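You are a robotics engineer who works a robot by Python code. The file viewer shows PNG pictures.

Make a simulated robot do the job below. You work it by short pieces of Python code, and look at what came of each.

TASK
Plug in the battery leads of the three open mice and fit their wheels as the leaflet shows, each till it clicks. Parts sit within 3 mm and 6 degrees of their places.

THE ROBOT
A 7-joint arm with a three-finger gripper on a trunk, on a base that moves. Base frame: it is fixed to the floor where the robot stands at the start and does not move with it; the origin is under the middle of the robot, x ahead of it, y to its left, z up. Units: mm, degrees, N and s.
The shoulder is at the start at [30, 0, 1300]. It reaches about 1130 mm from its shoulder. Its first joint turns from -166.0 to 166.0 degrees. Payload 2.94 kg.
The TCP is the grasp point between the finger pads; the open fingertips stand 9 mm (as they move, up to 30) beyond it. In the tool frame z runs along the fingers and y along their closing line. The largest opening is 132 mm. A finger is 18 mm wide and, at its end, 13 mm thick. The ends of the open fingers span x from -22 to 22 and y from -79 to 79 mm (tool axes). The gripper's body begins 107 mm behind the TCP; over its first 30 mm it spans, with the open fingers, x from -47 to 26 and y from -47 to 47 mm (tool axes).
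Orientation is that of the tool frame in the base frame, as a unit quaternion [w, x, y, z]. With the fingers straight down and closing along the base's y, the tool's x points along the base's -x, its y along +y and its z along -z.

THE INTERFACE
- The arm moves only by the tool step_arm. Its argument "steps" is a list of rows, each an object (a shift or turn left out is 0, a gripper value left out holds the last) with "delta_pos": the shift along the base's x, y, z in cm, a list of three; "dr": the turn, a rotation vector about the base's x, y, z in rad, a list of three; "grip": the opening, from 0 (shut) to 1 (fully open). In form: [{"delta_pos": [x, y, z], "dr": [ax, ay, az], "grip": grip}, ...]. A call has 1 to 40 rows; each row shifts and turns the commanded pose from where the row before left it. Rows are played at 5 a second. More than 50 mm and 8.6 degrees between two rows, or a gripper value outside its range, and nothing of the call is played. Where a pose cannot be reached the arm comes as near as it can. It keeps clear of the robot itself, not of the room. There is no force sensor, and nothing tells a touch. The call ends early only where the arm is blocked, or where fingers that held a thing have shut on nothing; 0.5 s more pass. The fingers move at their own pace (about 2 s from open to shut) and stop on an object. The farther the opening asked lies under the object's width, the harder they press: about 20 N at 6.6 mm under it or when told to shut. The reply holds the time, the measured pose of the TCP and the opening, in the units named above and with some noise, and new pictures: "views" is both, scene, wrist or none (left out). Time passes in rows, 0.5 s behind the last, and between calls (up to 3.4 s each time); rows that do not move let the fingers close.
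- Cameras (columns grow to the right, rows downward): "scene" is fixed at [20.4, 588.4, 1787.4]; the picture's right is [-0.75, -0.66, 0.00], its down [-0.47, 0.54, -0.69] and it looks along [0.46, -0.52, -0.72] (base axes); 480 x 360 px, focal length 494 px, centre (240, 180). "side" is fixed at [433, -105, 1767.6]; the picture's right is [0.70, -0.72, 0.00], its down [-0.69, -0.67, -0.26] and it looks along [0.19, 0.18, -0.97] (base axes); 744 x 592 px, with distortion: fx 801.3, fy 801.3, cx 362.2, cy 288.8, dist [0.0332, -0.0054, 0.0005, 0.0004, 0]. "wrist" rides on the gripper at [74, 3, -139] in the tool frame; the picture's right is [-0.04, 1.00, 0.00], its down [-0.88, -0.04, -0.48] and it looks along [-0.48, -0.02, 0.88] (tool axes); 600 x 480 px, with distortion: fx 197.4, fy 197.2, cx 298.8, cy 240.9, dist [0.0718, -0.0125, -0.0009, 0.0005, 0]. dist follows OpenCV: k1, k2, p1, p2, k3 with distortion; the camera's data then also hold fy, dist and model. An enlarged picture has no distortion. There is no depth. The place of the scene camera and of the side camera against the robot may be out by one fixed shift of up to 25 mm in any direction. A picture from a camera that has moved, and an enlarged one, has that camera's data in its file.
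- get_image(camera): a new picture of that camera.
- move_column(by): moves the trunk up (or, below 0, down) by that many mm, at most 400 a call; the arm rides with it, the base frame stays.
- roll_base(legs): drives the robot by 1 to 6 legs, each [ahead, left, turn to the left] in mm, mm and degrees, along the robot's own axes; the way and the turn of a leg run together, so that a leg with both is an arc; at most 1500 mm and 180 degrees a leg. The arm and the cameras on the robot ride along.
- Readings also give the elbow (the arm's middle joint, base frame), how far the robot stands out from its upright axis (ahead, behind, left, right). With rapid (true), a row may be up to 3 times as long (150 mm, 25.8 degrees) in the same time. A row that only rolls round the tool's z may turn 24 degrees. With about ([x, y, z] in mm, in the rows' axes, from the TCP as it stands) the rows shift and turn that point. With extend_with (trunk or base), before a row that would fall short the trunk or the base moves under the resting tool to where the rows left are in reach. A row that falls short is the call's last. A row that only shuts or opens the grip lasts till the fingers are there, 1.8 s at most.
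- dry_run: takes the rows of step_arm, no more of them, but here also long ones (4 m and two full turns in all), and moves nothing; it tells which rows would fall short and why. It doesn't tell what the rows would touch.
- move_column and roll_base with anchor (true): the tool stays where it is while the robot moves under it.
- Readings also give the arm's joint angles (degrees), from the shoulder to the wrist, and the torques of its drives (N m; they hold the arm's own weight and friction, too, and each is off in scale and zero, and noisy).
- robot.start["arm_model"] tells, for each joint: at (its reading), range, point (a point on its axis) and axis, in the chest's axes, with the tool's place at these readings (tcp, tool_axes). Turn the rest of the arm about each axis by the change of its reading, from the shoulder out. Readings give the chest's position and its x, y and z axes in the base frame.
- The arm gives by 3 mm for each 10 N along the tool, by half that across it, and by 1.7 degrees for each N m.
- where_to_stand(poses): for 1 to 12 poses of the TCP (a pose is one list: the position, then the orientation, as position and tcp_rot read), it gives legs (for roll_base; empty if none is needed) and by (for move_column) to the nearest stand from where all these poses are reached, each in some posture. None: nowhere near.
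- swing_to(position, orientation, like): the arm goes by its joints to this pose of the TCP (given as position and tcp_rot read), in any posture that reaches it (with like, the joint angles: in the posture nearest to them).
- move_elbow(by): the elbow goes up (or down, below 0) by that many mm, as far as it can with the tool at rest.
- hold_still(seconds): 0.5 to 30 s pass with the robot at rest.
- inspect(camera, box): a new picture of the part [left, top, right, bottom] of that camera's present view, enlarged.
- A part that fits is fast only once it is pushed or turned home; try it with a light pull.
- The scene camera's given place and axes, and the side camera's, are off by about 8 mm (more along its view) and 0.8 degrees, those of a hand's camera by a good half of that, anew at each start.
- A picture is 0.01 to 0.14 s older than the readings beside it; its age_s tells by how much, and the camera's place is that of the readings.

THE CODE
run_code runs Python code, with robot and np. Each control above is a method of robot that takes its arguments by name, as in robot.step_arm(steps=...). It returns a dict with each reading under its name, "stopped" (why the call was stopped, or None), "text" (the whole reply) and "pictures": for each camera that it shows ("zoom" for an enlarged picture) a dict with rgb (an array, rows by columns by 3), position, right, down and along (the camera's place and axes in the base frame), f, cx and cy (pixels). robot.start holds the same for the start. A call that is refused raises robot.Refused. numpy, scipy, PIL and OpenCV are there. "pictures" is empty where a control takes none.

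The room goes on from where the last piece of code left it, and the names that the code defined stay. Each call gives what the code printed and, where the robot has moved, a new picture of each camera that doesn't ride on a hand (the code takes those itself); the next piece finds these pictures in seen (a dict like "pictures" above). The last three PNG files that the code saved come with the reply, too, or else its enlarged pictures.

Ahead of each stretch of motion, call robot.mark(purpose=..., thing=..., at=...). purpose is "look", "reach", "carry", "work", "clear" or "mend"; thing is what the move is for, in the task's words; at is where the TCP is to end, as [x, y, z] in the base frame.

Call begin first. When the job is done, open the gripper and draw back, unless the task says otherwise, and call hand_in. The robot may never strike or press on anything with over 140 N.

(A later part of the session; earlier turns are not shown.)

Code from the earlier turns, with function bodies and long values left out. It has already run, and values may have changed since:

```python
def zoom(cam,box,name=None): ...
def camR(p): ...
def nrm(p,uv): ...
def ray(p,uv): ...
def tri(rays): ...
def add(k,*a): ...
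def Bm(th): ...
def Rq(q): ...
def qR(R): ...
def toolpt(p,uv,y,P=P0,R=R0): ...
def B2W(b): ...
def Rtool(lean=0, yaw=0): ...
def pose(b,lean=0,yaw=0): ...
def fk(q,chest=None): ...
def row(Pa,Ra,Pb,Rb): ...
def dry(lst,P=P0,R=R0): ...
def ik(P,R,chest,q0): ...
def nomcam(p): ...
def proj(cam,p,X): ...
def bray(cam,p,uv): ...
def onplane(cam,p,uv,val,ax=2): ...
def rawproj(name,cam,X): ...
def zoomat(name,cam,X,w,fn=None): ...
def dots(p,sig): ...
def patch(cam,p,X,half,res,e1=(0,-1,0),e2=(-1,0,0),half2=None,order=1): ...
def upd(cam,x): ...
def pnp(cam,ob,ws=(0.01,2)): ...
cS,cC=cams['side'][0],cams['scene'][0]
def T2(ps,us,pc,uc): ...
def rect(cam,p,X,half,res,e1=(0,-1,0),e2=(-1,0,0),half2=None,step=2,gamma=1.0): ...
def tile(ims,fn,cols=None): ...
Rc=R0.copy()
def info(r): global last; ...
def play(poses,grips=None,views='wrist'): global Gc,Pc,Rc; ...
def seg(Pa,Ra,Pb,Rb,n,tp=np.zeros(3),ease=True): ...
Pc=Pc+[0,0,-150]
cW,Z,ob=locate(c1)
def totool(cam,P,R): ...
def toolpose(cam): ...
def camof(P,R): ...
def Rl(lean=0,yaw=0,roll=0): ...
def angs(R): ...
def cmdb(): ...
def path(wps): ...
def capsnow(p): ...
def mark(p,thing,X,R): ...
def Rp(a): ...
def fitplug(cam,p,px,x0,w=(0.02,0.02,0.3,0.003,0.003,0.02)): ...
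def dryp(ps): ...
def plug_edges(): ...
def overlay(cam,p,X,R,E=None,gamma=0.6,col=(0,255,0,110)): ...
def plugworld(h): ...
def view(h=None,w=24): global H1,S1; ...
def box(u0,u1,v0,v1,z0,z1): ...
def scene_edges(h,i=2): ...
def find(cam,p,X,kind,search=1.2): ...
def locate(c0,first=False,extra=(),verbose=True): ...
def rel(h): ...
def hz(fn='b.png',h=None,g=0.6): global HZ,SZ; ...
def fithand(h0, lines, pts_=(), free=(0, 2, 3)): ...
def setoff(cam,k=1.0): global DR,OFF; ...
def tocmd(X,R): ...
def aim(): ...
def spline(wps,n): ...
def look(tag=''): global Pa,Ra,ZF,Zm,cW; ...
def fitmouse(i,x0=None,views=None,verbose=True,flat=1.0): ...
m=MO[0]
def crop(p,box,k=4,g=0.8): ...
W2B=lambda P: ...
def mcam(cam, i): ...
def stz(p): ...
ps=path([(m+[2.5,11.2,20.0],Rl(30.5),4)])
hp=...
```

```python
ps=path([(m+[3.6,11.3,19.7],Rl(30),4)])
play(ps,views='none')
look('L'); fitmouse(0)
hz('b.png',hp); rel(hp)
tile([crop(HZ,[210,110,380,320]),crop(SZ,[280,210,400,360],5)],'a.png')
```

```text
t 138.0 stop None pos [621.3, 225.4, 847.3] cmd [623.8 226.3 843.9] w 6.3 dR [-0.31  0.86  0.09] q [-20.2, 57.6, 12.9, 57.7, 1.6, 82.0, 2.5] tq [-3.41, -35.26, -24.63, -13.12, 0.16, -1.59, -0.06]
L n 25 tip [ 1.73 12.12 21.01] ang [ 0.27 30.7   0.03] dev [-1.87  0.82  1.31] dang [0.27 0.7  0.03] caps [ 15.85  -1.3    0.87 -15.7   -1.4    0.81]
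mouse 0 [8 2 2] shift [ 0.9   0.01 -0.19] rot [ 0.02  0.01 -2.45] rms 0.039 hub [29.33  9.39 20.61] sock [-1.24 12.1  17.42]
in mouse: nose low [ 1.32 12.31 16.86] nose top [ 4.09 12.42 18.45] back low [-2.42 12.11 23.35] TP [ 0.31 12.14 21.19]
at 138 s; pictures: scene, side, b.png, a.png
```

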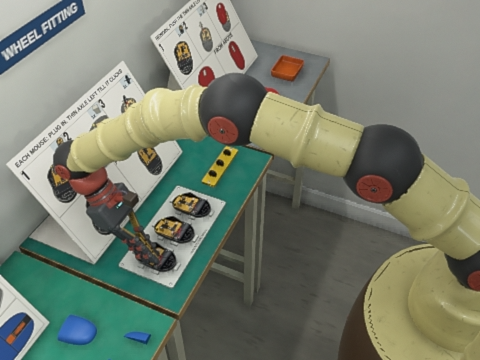

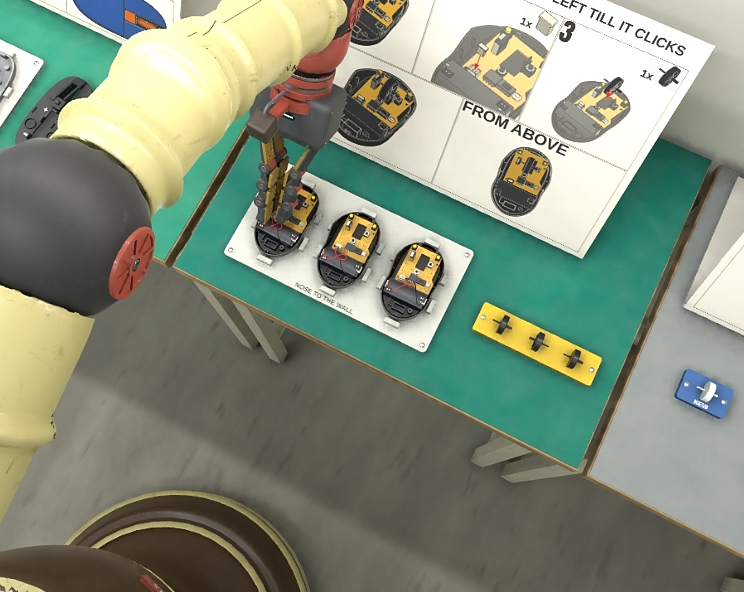

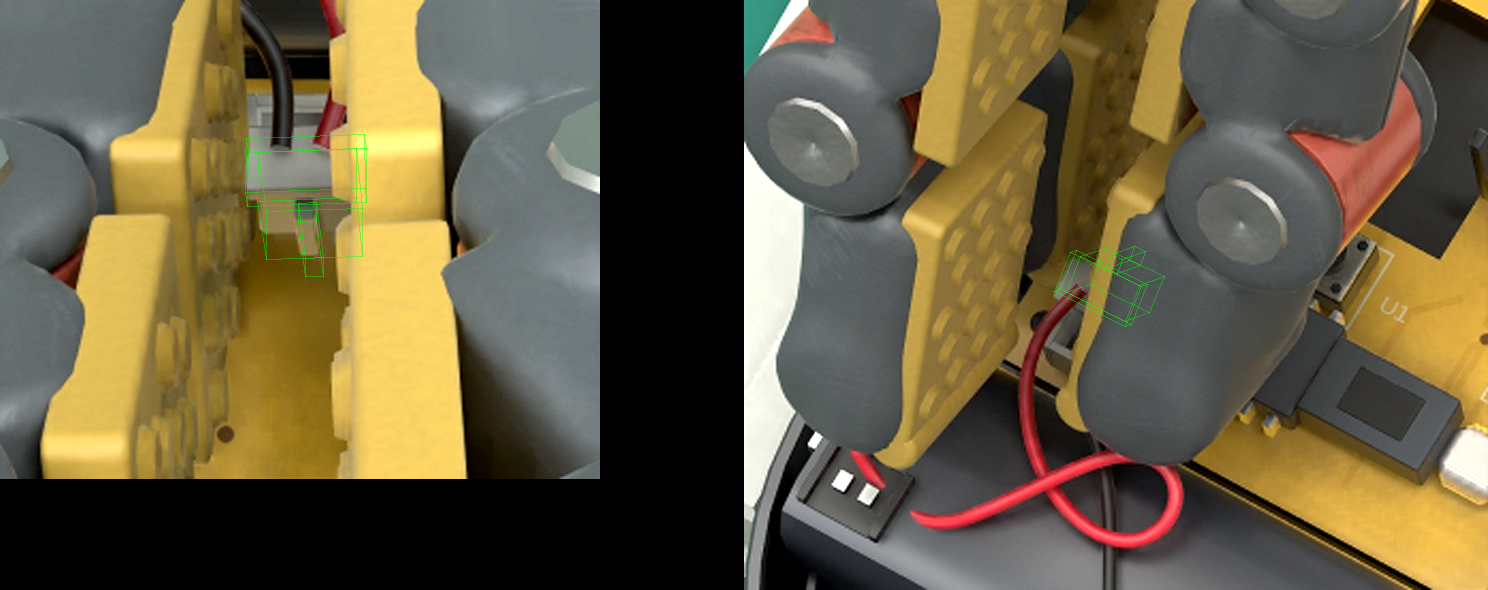

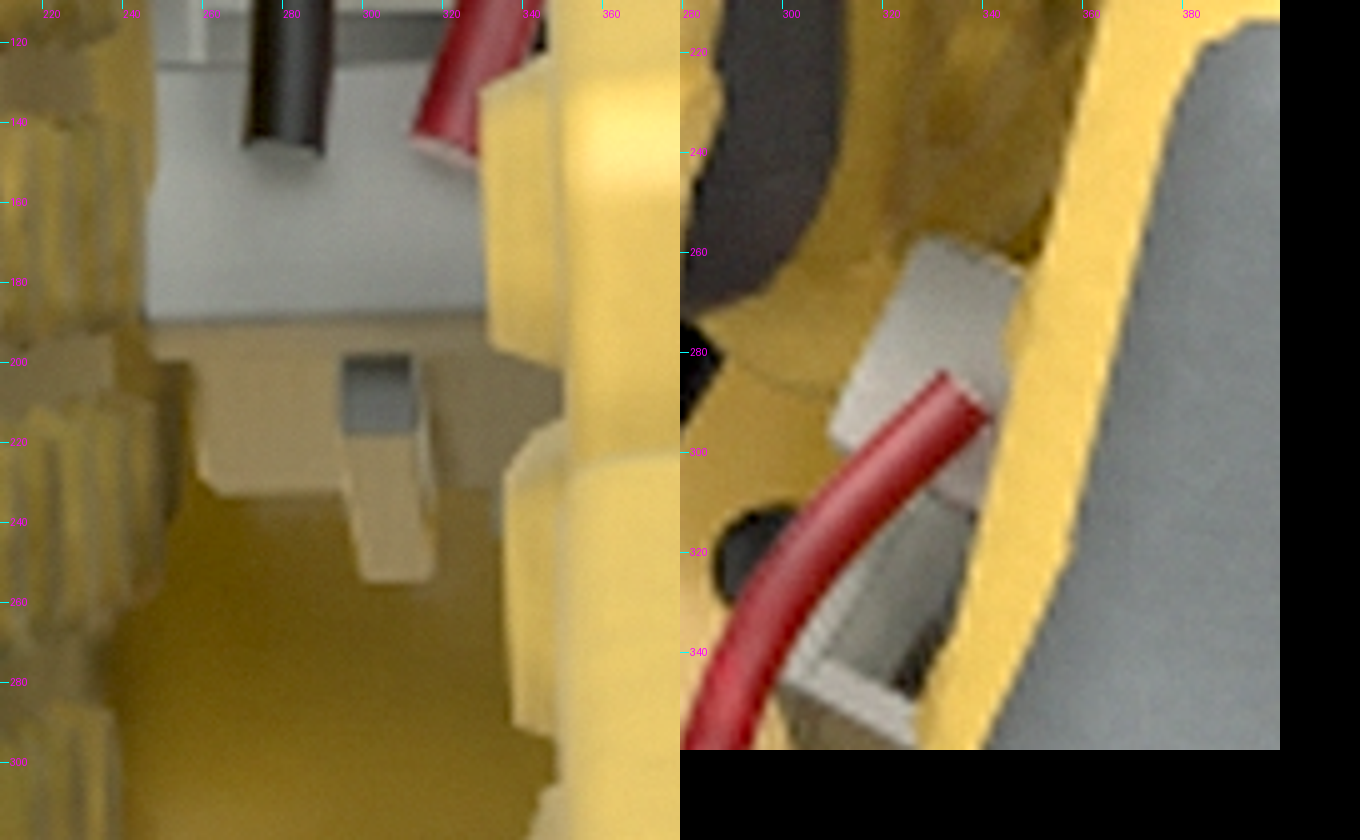

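```python
hp=fithand([-3.0,0.1,28,39,0,0],[(cW,HZ,'bb',(265,126)),(cW,HZ,'bt',(280,190)),(cW,HZ,'ft',(252,200)),(cW,HZ,'nt',(285,233)),(cW,HZ,'rf',(309,255)),(cS,SZ,'bt',(333,258)),(cS,SZ,'bb',(313,299))])
rel(hp); hz('b.png',hp)
```

```text
hand [-2.98  0.1  28.18 38.75  0.    0.  ] res [ 0.17 -0.11 -0.04  0.02 -0.06 -0.05  0.07]
in mouse: nose low [-0.25 12.24 16.67] nose top [ 2.75 12.36 17.8 ] back low [-2.88 12.09 23.69] TP [ 0.31 12.14 21.19]
at 138 s; pictures: b.png
```

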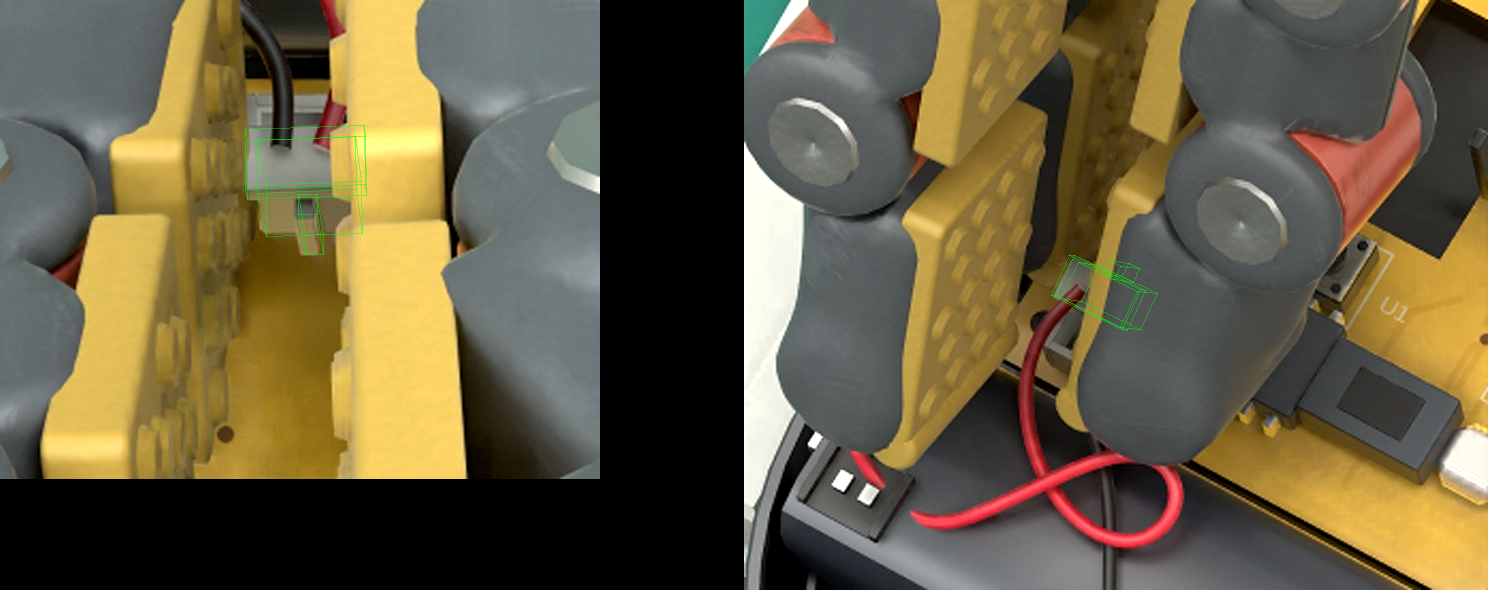

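```python
ps=path([(m+[1.2,11.9,21.3],Rl(30),2,False),(m+[-1.7,12.05,21.2],Rl(30),3),(m+[-1.5,12.05,18.9],Rl(28),4)])
play(ps,views='none')
look('L'); fitmouse(0)
hz('b.png',hp); rel(hp)
tile([rect(mcam(cW,0),stz(HZ),[-3,12,17.6],8,0.025,step=1),rect(mcam(cS,0),stz(SZ),[-3,12,17.6],8,0.025,step=1)],'a.png',2)
```

```text
t 140.0 stop None pos [617.5, 225.4, 847.1] cmd [617.8 225.2 843.3] w 6.3 dR [-0.15  0.02  0.01] q [-20.4, 54.1, 14.7, 61.4, 1.3, 77.3, 2.7] tq [-3.47, -37.37, -25.0, -11.69, 0.8, -0.02, -0.13]
L n 25 tip [-1.29 12.62 19.56] ang [ 0.19 28.04  0.04] dev [0.21 0.57 0.66] dang [0.19 0.04 0.04] caps [ 15.9   -1.3    0.88 -15.8   -1.4    0.82]
mouse 0 [7 2 2] shift [ 0.82  0.23 -0.12] rot [-0.03  0.01 -2.19] rms 0.044 hub [29.21  9.77 20.67] sock [-1.36 12.33 17.47]
in mouse: nose low [-2.94 12.4  15.15] nose top [-0.   12.51 16.41] back low [-5.89 12.25 22.04] TP [-2.59 12.29 19.69]
at 140 s; pictures: scene, side, b.png, a.png
```

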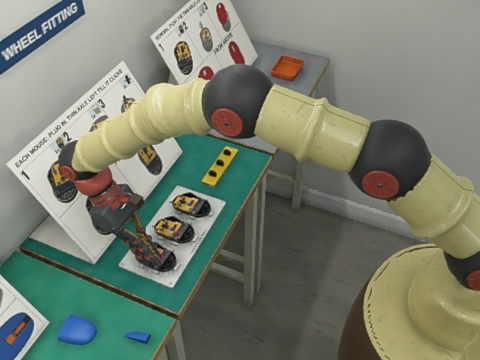

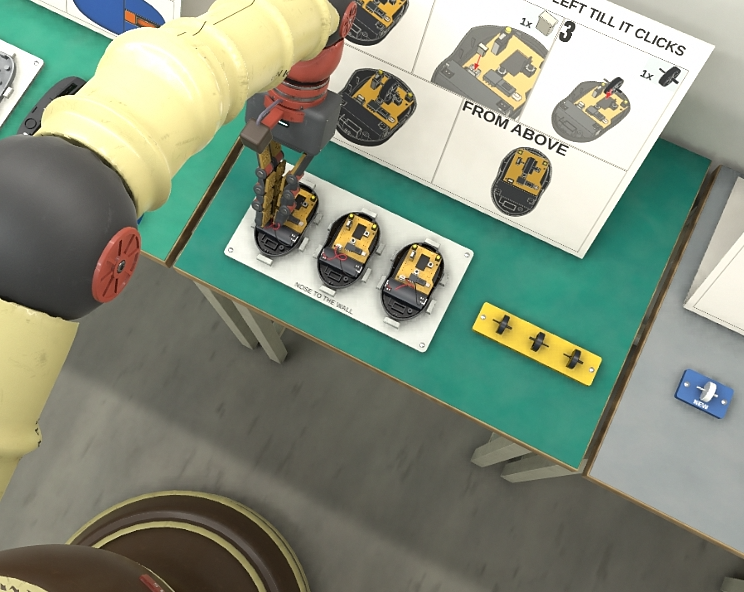

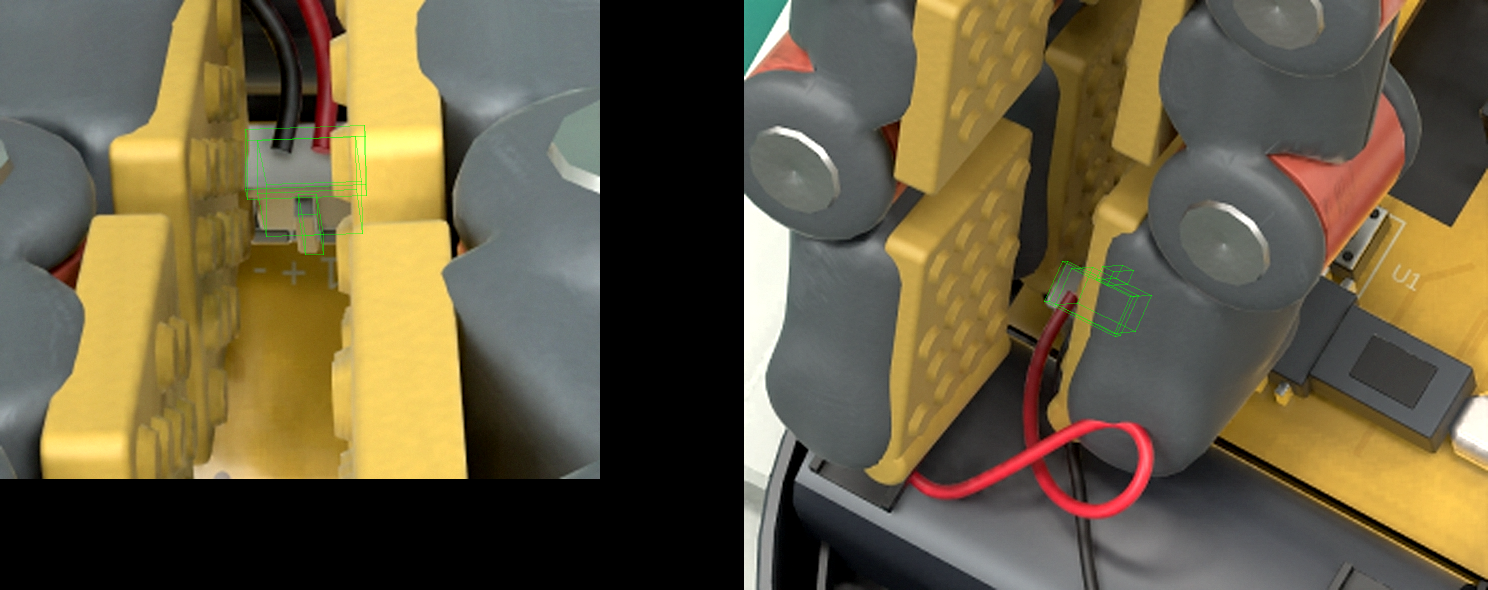

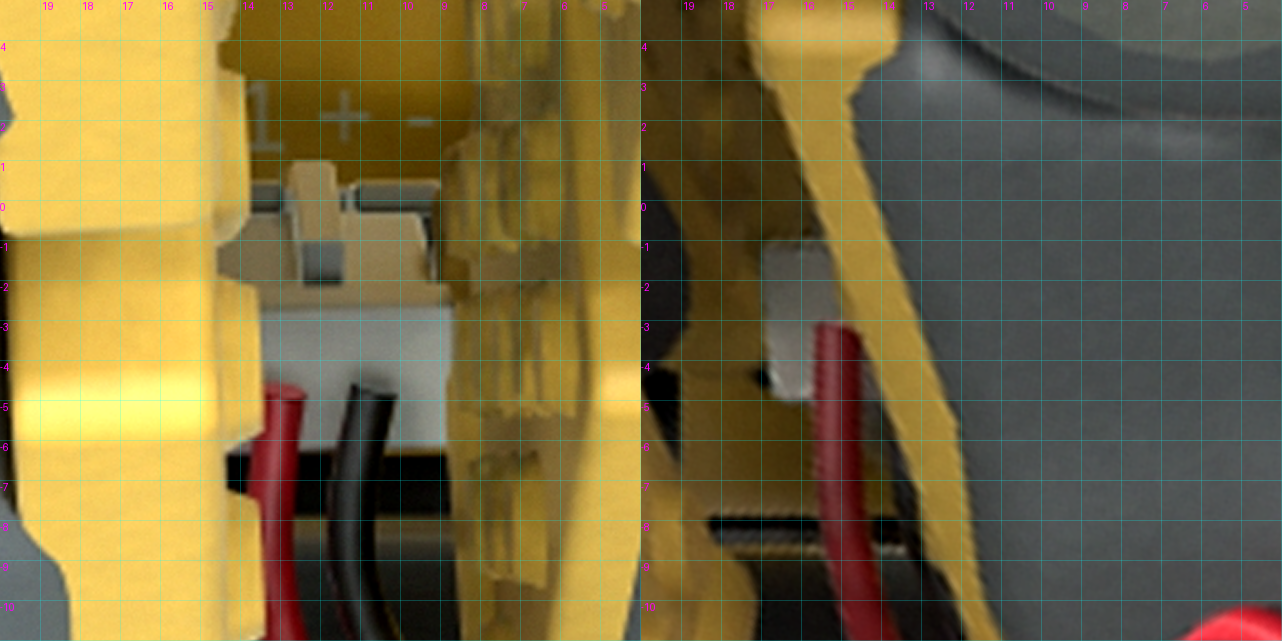

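```python
ps=path([(m+[3.0,11.6,18.7],Rl(25.5),6)])
play(ps,views='none')
look('L'); fitmouse(0)
hz('b.png',hp); rel(hp)
tile([rect(mcam(cW,0),stz(HZ),[-3,12,17.6],8,0.025,step=1),rect(mcam(cS,0),stz(SZ),[-3,12,17.6],8,0.025,step=1)],'a.png',2)
```

```text
t 141.8 stop None pos [615.1, 225.5, 846.1] cmd [621.1 225.8 843.4] w 6.3 dR [-0.39  0.82  0.06] q [-20.3, 53.0, 15.3, 62.4, 1.3, 75.2, 2.7] tq [-3.39, -37.91, -28.1, -15.84, 0.11, -2.62, 0.0]
L n 25 tip [-0.96 12.43 19.01] ang [ 0.13 26.42  0.02] dev [-3.96  0.83  0.31] dang [0.13 0.92 0.02] caps [ 15.85  -1.3    0.87 -15.75  -1.4    0.82]
mouse 0 [7 1 3] shift [ 0.92  0.28 -0.06] rot [ 0.21  0.07 -2.43] rms 0.045 hub [29.37  9.61 20.74] sock [-1.2  12.32 17.58]
in mouse: nose low [-2.63 12.21 14.48] nose top [ 0.27 12.34 15.82] back low [-5.79 12.09 21.28] TP [-2.42 12.13 19.03]
at 142 s; pictures: scene, side, b.png, a.png
```

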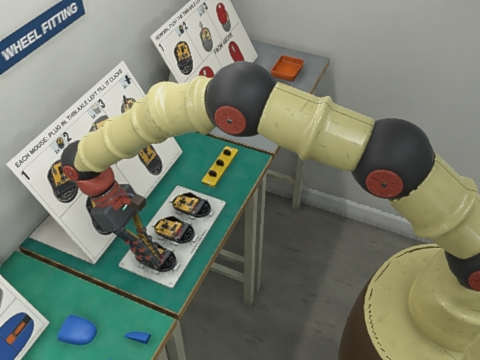

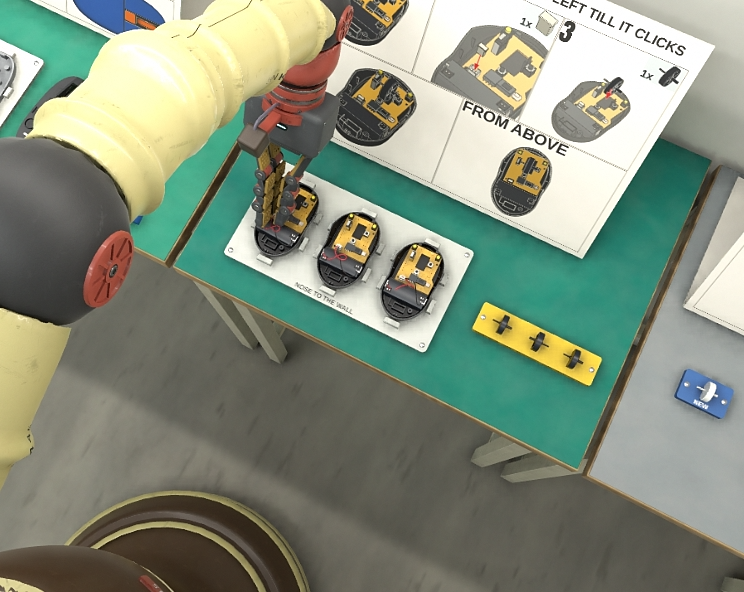

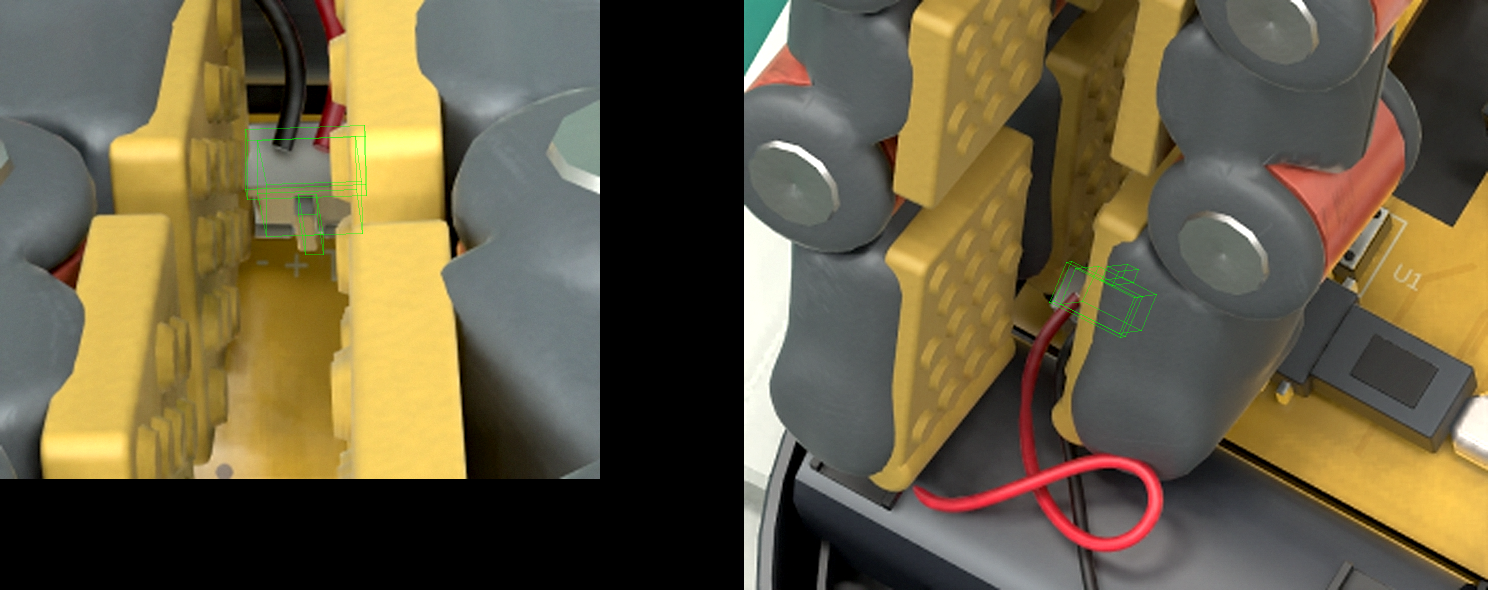

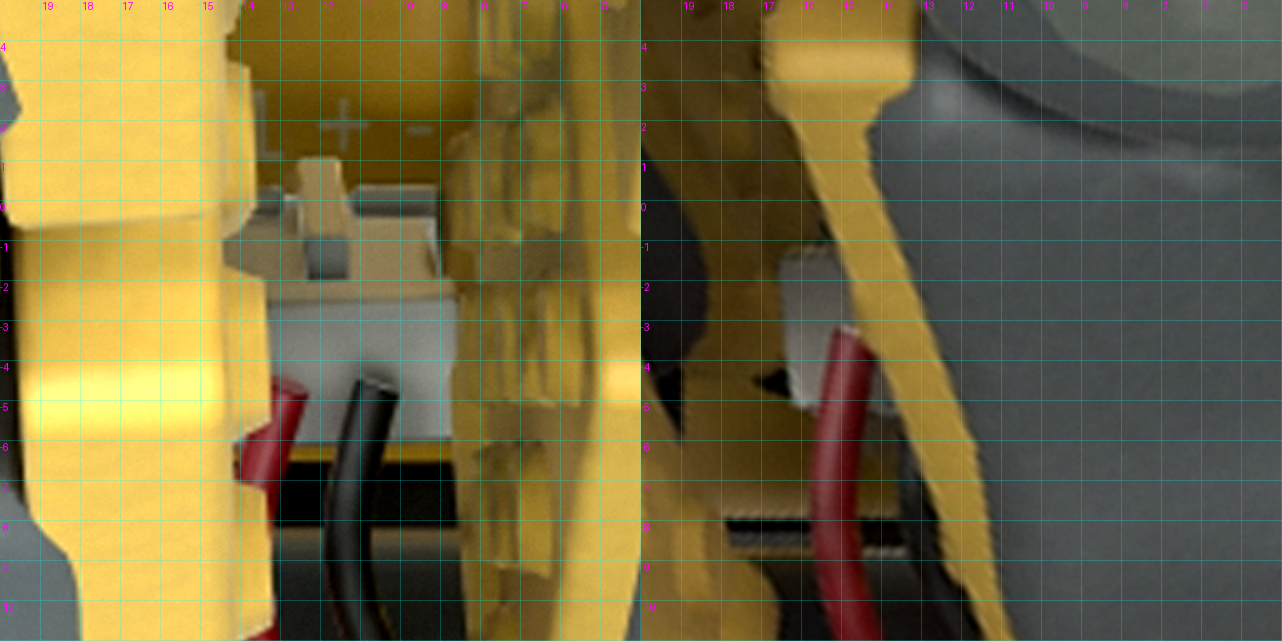

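```python
ps=path([(m+[4.7,11.5,19.0],Rl(26),4)])
play(ps,views='none')
look('L'); fitmouse(0)
hz('b.png',hp); rel(hp)
tile([rect(mcam(cW,0),stz(HZ),[-3,12,17.6],8,0.025,step=1),rect(mcam(cS,0),stz(SZ),[-3,12,17.6],8,0.025,step=1)],'a.png',2)
```

```text
t 142.8 stop None pos [618.2, 224.4, 846.6] cmd [623.  226.3 843.6] w 6.3 dR [-0.07  0.85  0.12] q [-20.3, 53.7, 15.0, 61.7, 1.5, 76.1, 2.6] tq [-3.6, -37.67, -28.45, -15.64, 0.23, -2.9, 0.04]
L n 25 tip [ 0.49 12.29 19.01] ang [ 0.24 26.83  0.02] dev [-4.21  0.79  0.01] dang [0.24 0.83 0.02] caps [ 15.85  -1.3    0.87 -15.75  -1.4    0.81]
mouse 0 [7 2 2] shift [ 0.94  0.03 -0.14] rot [-0.17 -0.04 -2.76] rms 0.064 hub [29.41  9.34 20.65] sock [-1.14 12.2  17.42]
in mouse: nose low [-1.29 12.28 14.64] nose top [ 1.62 12.41 15.96] back low [-4.38 12.08 21.47] TP [-1.03 12.16 19.19]
at 143 s; pictures: scene, side, b.png, a.png
```

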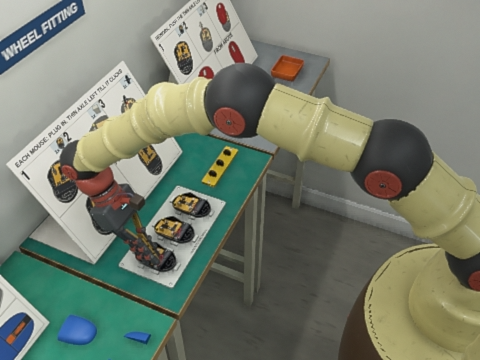

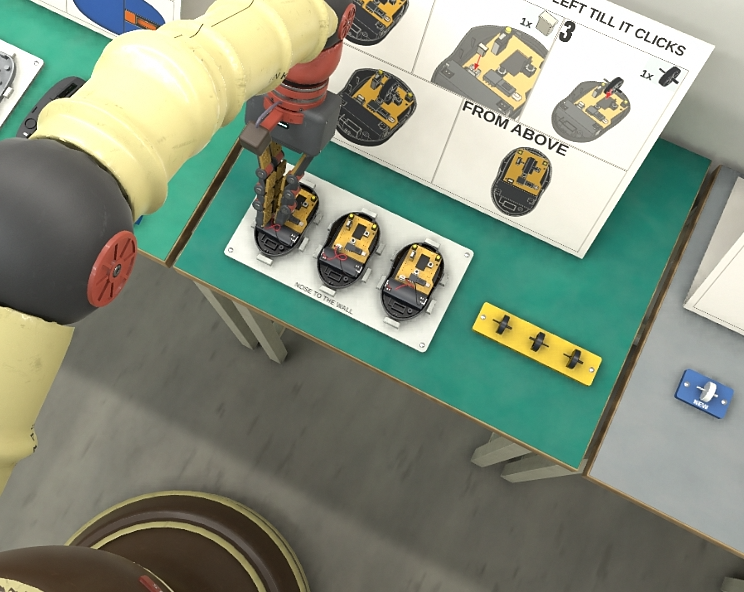

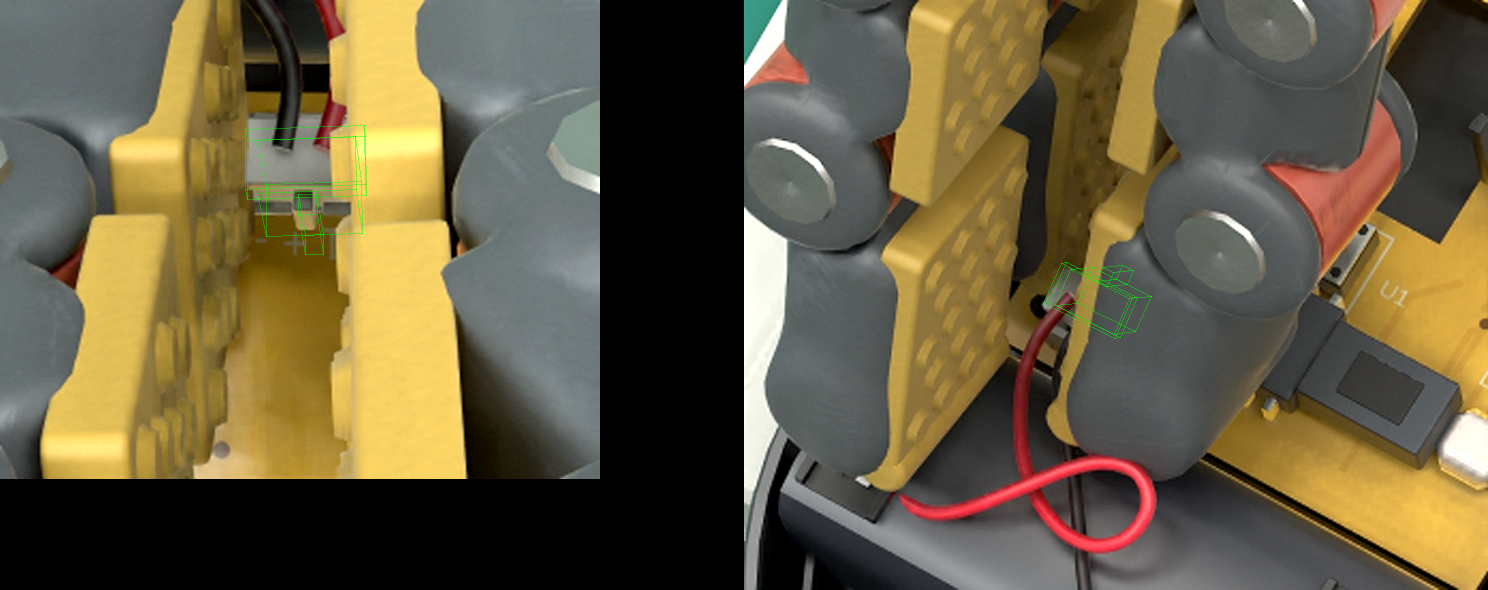

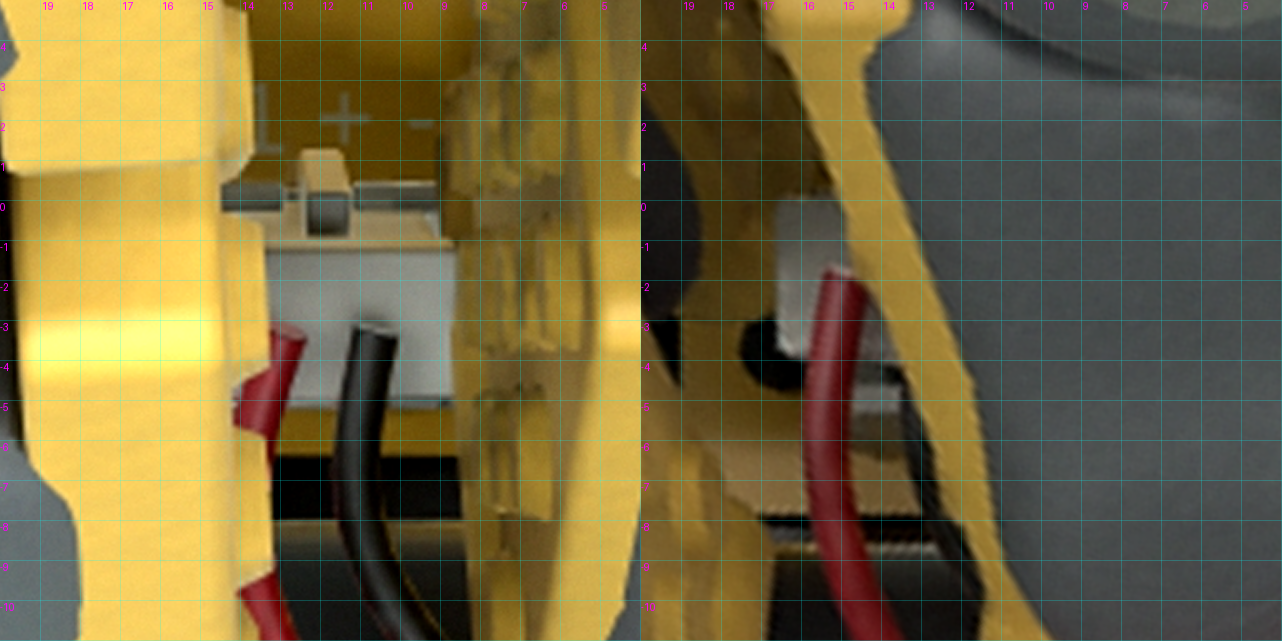

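```python
ps=path([(m+[5.6,11.5,18.9],Rl(26),3),(m+[1.8,11.9,18.2],Rl(25.5),4)])
play(ps,views='none')
look('L'); fitmouse(0)
hz('b.png'); rel(hp)
tile([rect(mcam(cW,0),stz(HZ),[-3,12,22.1],8,0.025,step=1),rect(mcam(cS,0),stz(SZ),[-3,12,22.1],8,0.025,step=1)],'a.png',2)
```

```text
t 144.7 stop None pos [618.4, 224.4, 846.5] cmd [619.9 225.7 842.9] w 6.3 dR [-0.14  0.61  0.  ] q [-20.3, 52.8, 15.4, 62.6, 1.4, 74.8, 2.7] tq [-5.32, -36.41, -26.14, -12.65, 0.73, -1.19, 0.0]
L n 25 tip [ 0.78 12.23 18.91] ang [ 0.2  26.02 -0.  ] dev [-1.02  0.33  0.71] dang [ 0.2   0.52 -0.  ] caps [ 15.85  -1.3    0.87 -15.75  -1.4    0.81]
mouse 0 [7 2 2] shift [ 0.92 -0.02 -0.12] rot [-0.05 -0.05 -3.02] rms 0.03 hub [29.42  9.11 20.7 ] sock [-1.11 12.12 17.47]
in mouse: nose low [-0.96 12.32 14.49] nose top [ 1.93 12.46 15.85] back low [-4.15 12.12 21.28] TP [-0.77 12.21 19.04]
at 145 s; pictures: scene, side, b.png, a.png
```

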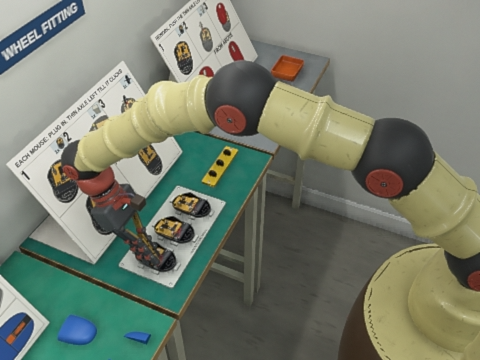

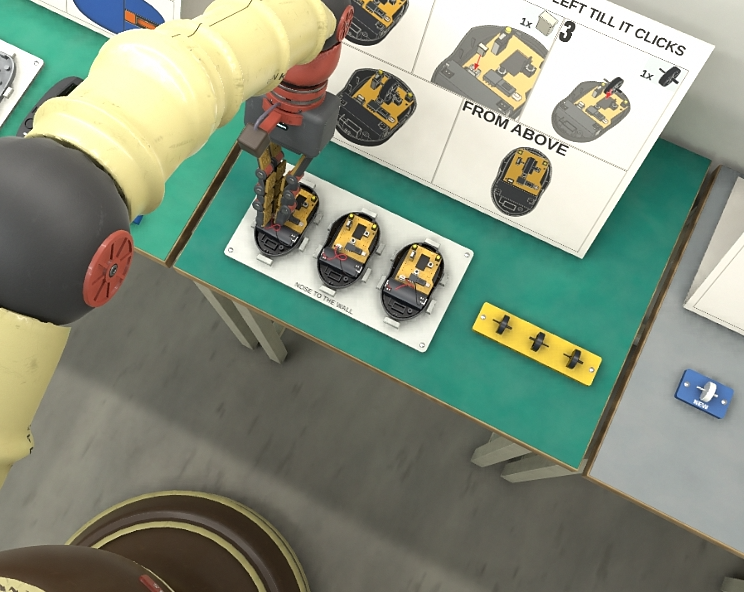

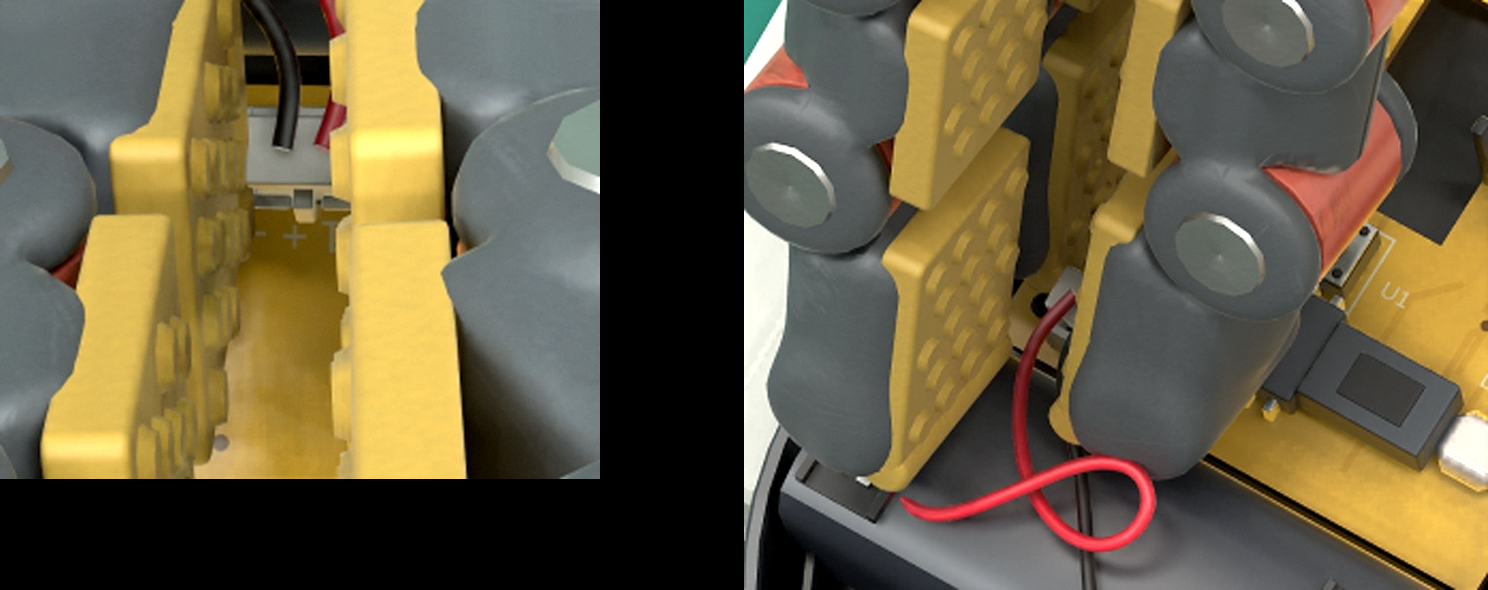

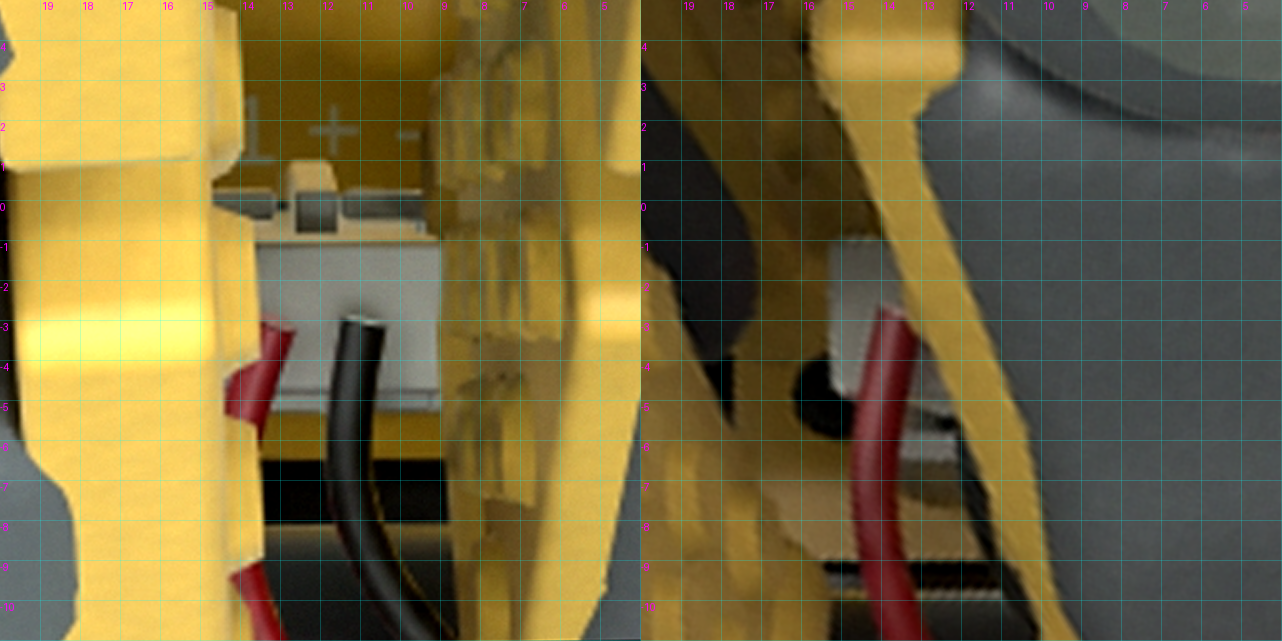

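```python
mark('work','battery plug of the left mouse',m+[-0.5,12.2,19.3],Rl(20))
ps=path([(m+[0.6,11.8,19.4],Rl(26),2)]); ps+=[ps[-1]]*2
n0=len(ps)
Pk,Rk=Pc,Rc; Pc,Rc=ps[-1]
ps+=path([(m+[0.9,11.9,26.5],Rl(21),5)]); Pc,Rc=Pk,Rk
play(ps,[None,9.2]+[None]*(len(ps)-2),views='none')
look('L'); fitmouse(0)
hz('b.png')
tile([rect(mcam(cW,0),stz(HZ),[-3,12,22.1],8,0.025,step=1),rect(mcam(cS,0),stz(SZ),[-3,12,22.1],8,0.025,step=1)],'a.png',2)
```

```text
t 146.8 stop None pos [616.2, 224.7, 852.7] cmd [617.  224.8 851.5] w 10.2 dR [ 0.01 -0.19 -0.02] q [-20.4, 47.1, 17.8, 68.0, 1.3, 67.4, 2.8] tq [-4.13, -35.42, -25.03, -10.82, 0.42, 0.57, 0.08]
L n 25 tip [ 0.64 12.59 25.81] ang [ 0.27 20.83 -0.01] dev [-0.26  0.69 -0.69] dang [ 0.27 -0.17 -0.01] caps [ 18.05  -0.7    0.85 -17.75  -0.8    0.76]
mouse 0 [7 2 4] shift [ 0.81  0.78 -0.05] rot [ 0.21 -0.08 -0.34] rms 0.063 hub [28.84 11.13 20.83] sock [-1.79 12.73 17.59]
at 147 s; pictures: scene, side, b.png, a.png
```

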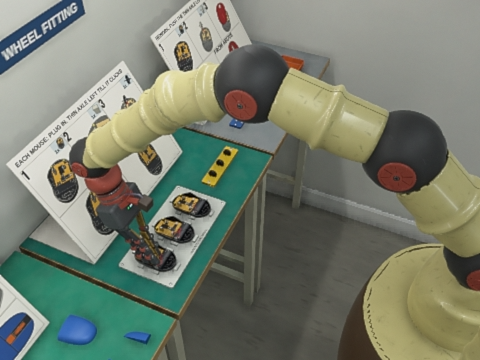

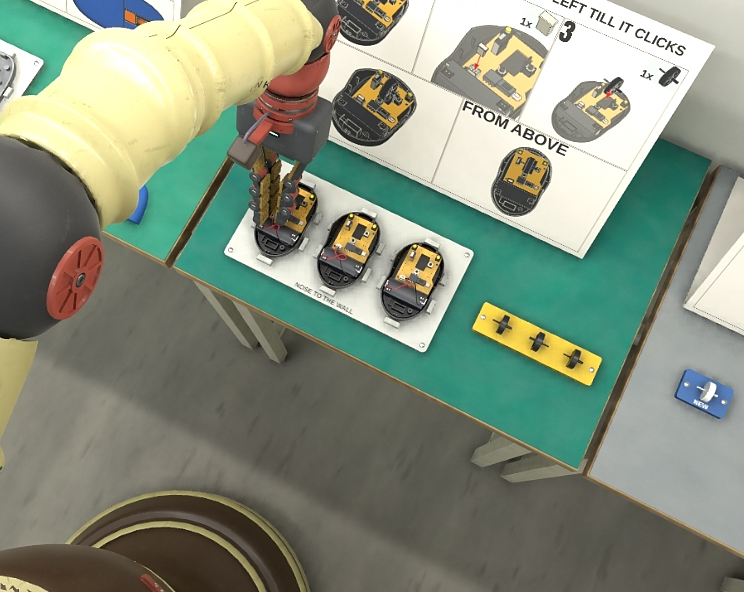

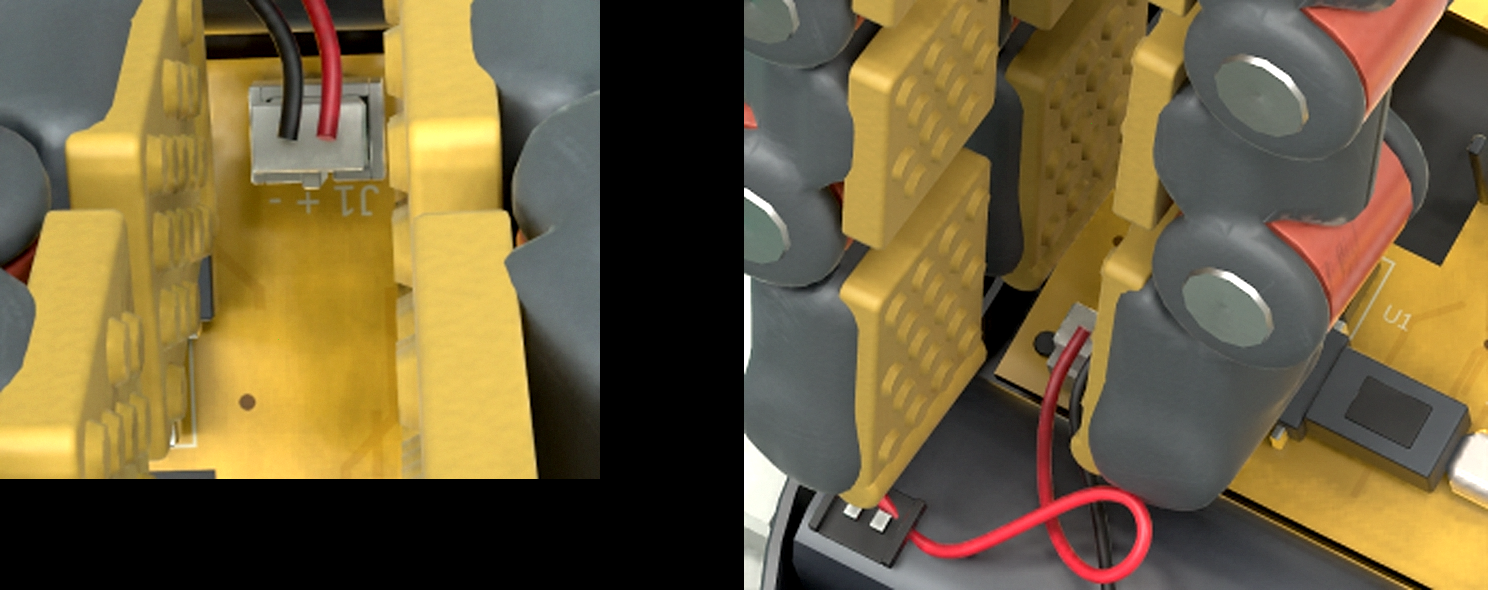

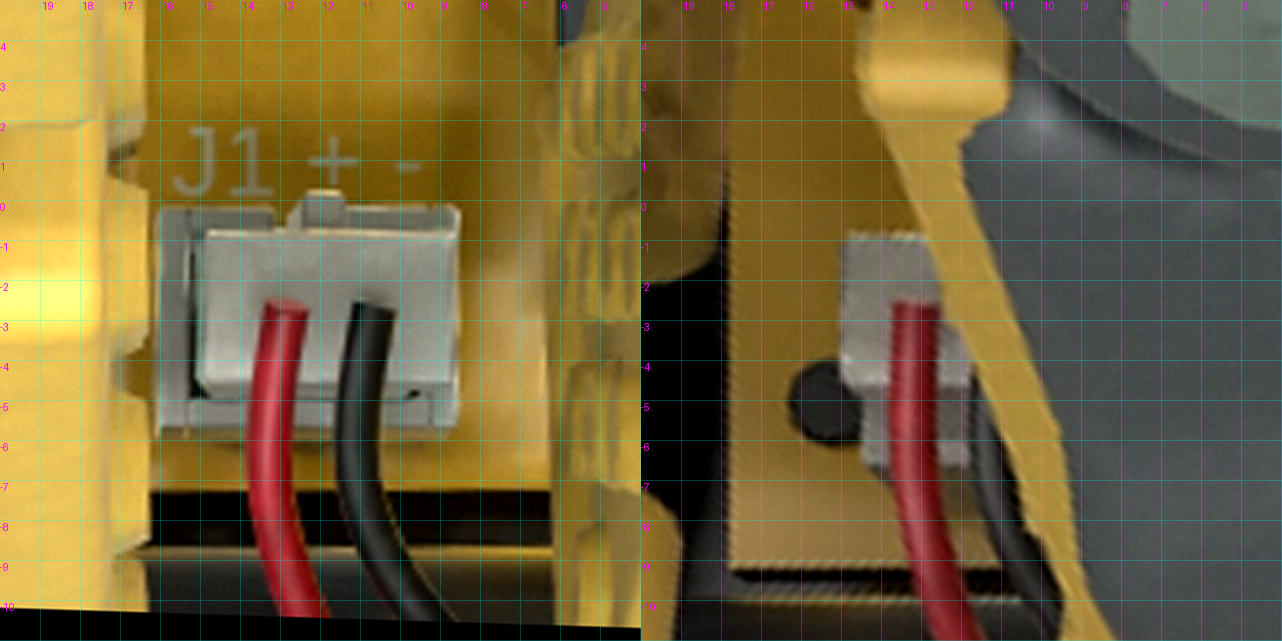

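```python
ps=path([(m+[-0.4,12.4,24.5],Rl(20),4),(m+[-0.8,12.5,12.0],Rl(20),9)])
play(ps,[0]+[None]*(len(ps)-1),views='none')
look('L'); fitmouse(0); rel(hp)
hz('b.png')
```

```text
t 149.5 stop None pos [615.6, 224.0, 847.6] cmd [614.8 224.8 837. ] w 0.0 dR [-0.05 -0.01 -0.04] q [-20.5, 47.3, 18.2, 68.1, 1.2, 66.0, 3.0] tq [-4.9, -25.78, -17.94, -9.27, 0.66, -1.88, 0.03]
L n 25 tip [ 0.4  13.09 19.51] ang [ 0.18 19.94 -0.02] dev [1.2  0.59 7.51] dang [ 0.18 -0.06 -0.02] caps [ 13.    -2.55   0.53 -12.25  -2.6    0.69]
mouse 0 [8 3 1] shift [ 0.75  0.75 -0.16] rot [ 0.12 -0.03 -0.29] rms 0.038 hub [28.79 11.16 20.67] sock [-1.85 12.73 17.46]
in mouse: nose low [-0.1  12.49 15.1 ] nose top [ 2.63 12.5  16.76] back low [-3.99 12.46 21.51] TP [-0.4  12.38 19.65]
at 150 s; pictures: scene, side, b.png
```

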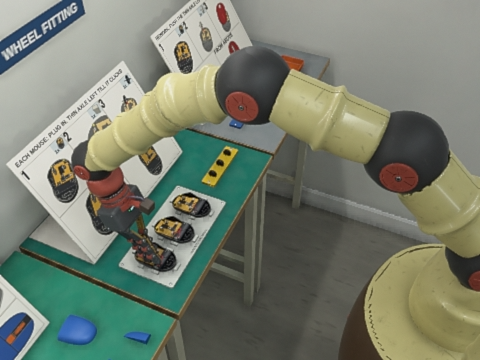

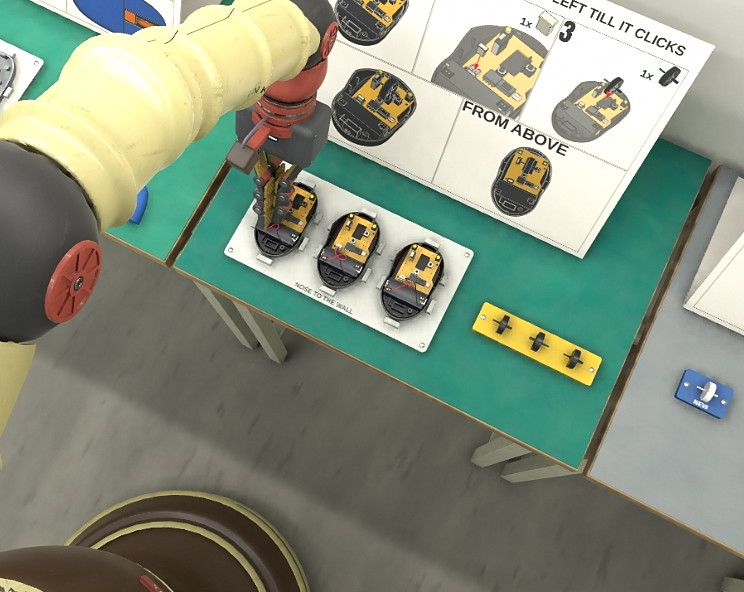

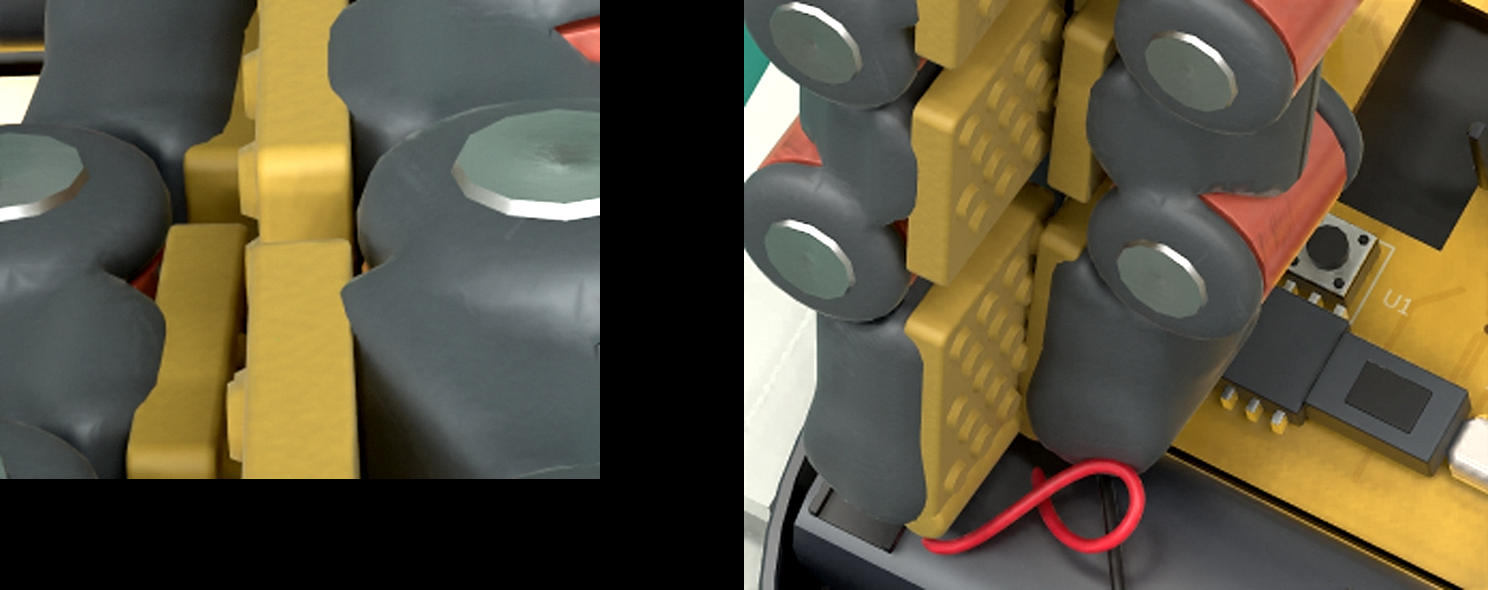

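```python
ps=path([(m+[-0.8,12.4,23.5],Rl(21),5)]); ps+=[ps[-1]]
play(ps,[None]*5+[9.2],views='none')
look('L'); fitmouse(0); rel(hp)
hz('b.png')
tile([rect(mcam(cW,0),stz(HZ),[-3,12,21],8,0.025,step=1),rect(mcam(cS,0),stz(SZ),[-3,12,21],8,0.025,step=1)],'a.png',2)
```

```text
t 151.4 stop None pos [613.7, 223.9, 849.9] cmd [615.2 224.8 848.5] w 10.0 dR [-0.02 -0.08 -0.14] q [-20.5, 47.0, 18.1, 68.2, 1.1, 67.0, 3.0] tq [-4.23, -36.08, -25.24, -11.63, 0.46, 0.62, 0.06]
L n 25 tip [-0.81 12.66 23.18] ang [ 0.05 20.77 -0.01] dev [-0.01  0.26 -0.32] dang [ 0.05 -0.23 -0.01] caps [ 17.95  -0.7    0.84 -17.7   -0.8    0.76]
mouse 0 [7 2 4] shift [ 0.03  0.68 -0.05] rot [ 0.25 -0.1   0.4 ] rms 0.088 hub [27.91 11.38 20.85] sock [-2.74 12.58 17.6 ]
in mouse: nose low [-0.49 12.17 18.62] nose top [ 2.27 12.16 20.24] back low [-4.28 12.22 25.09] TP [-0.71 12.09 23.18]
at 151 s; pictures: scene, side, b.png, a.png
```

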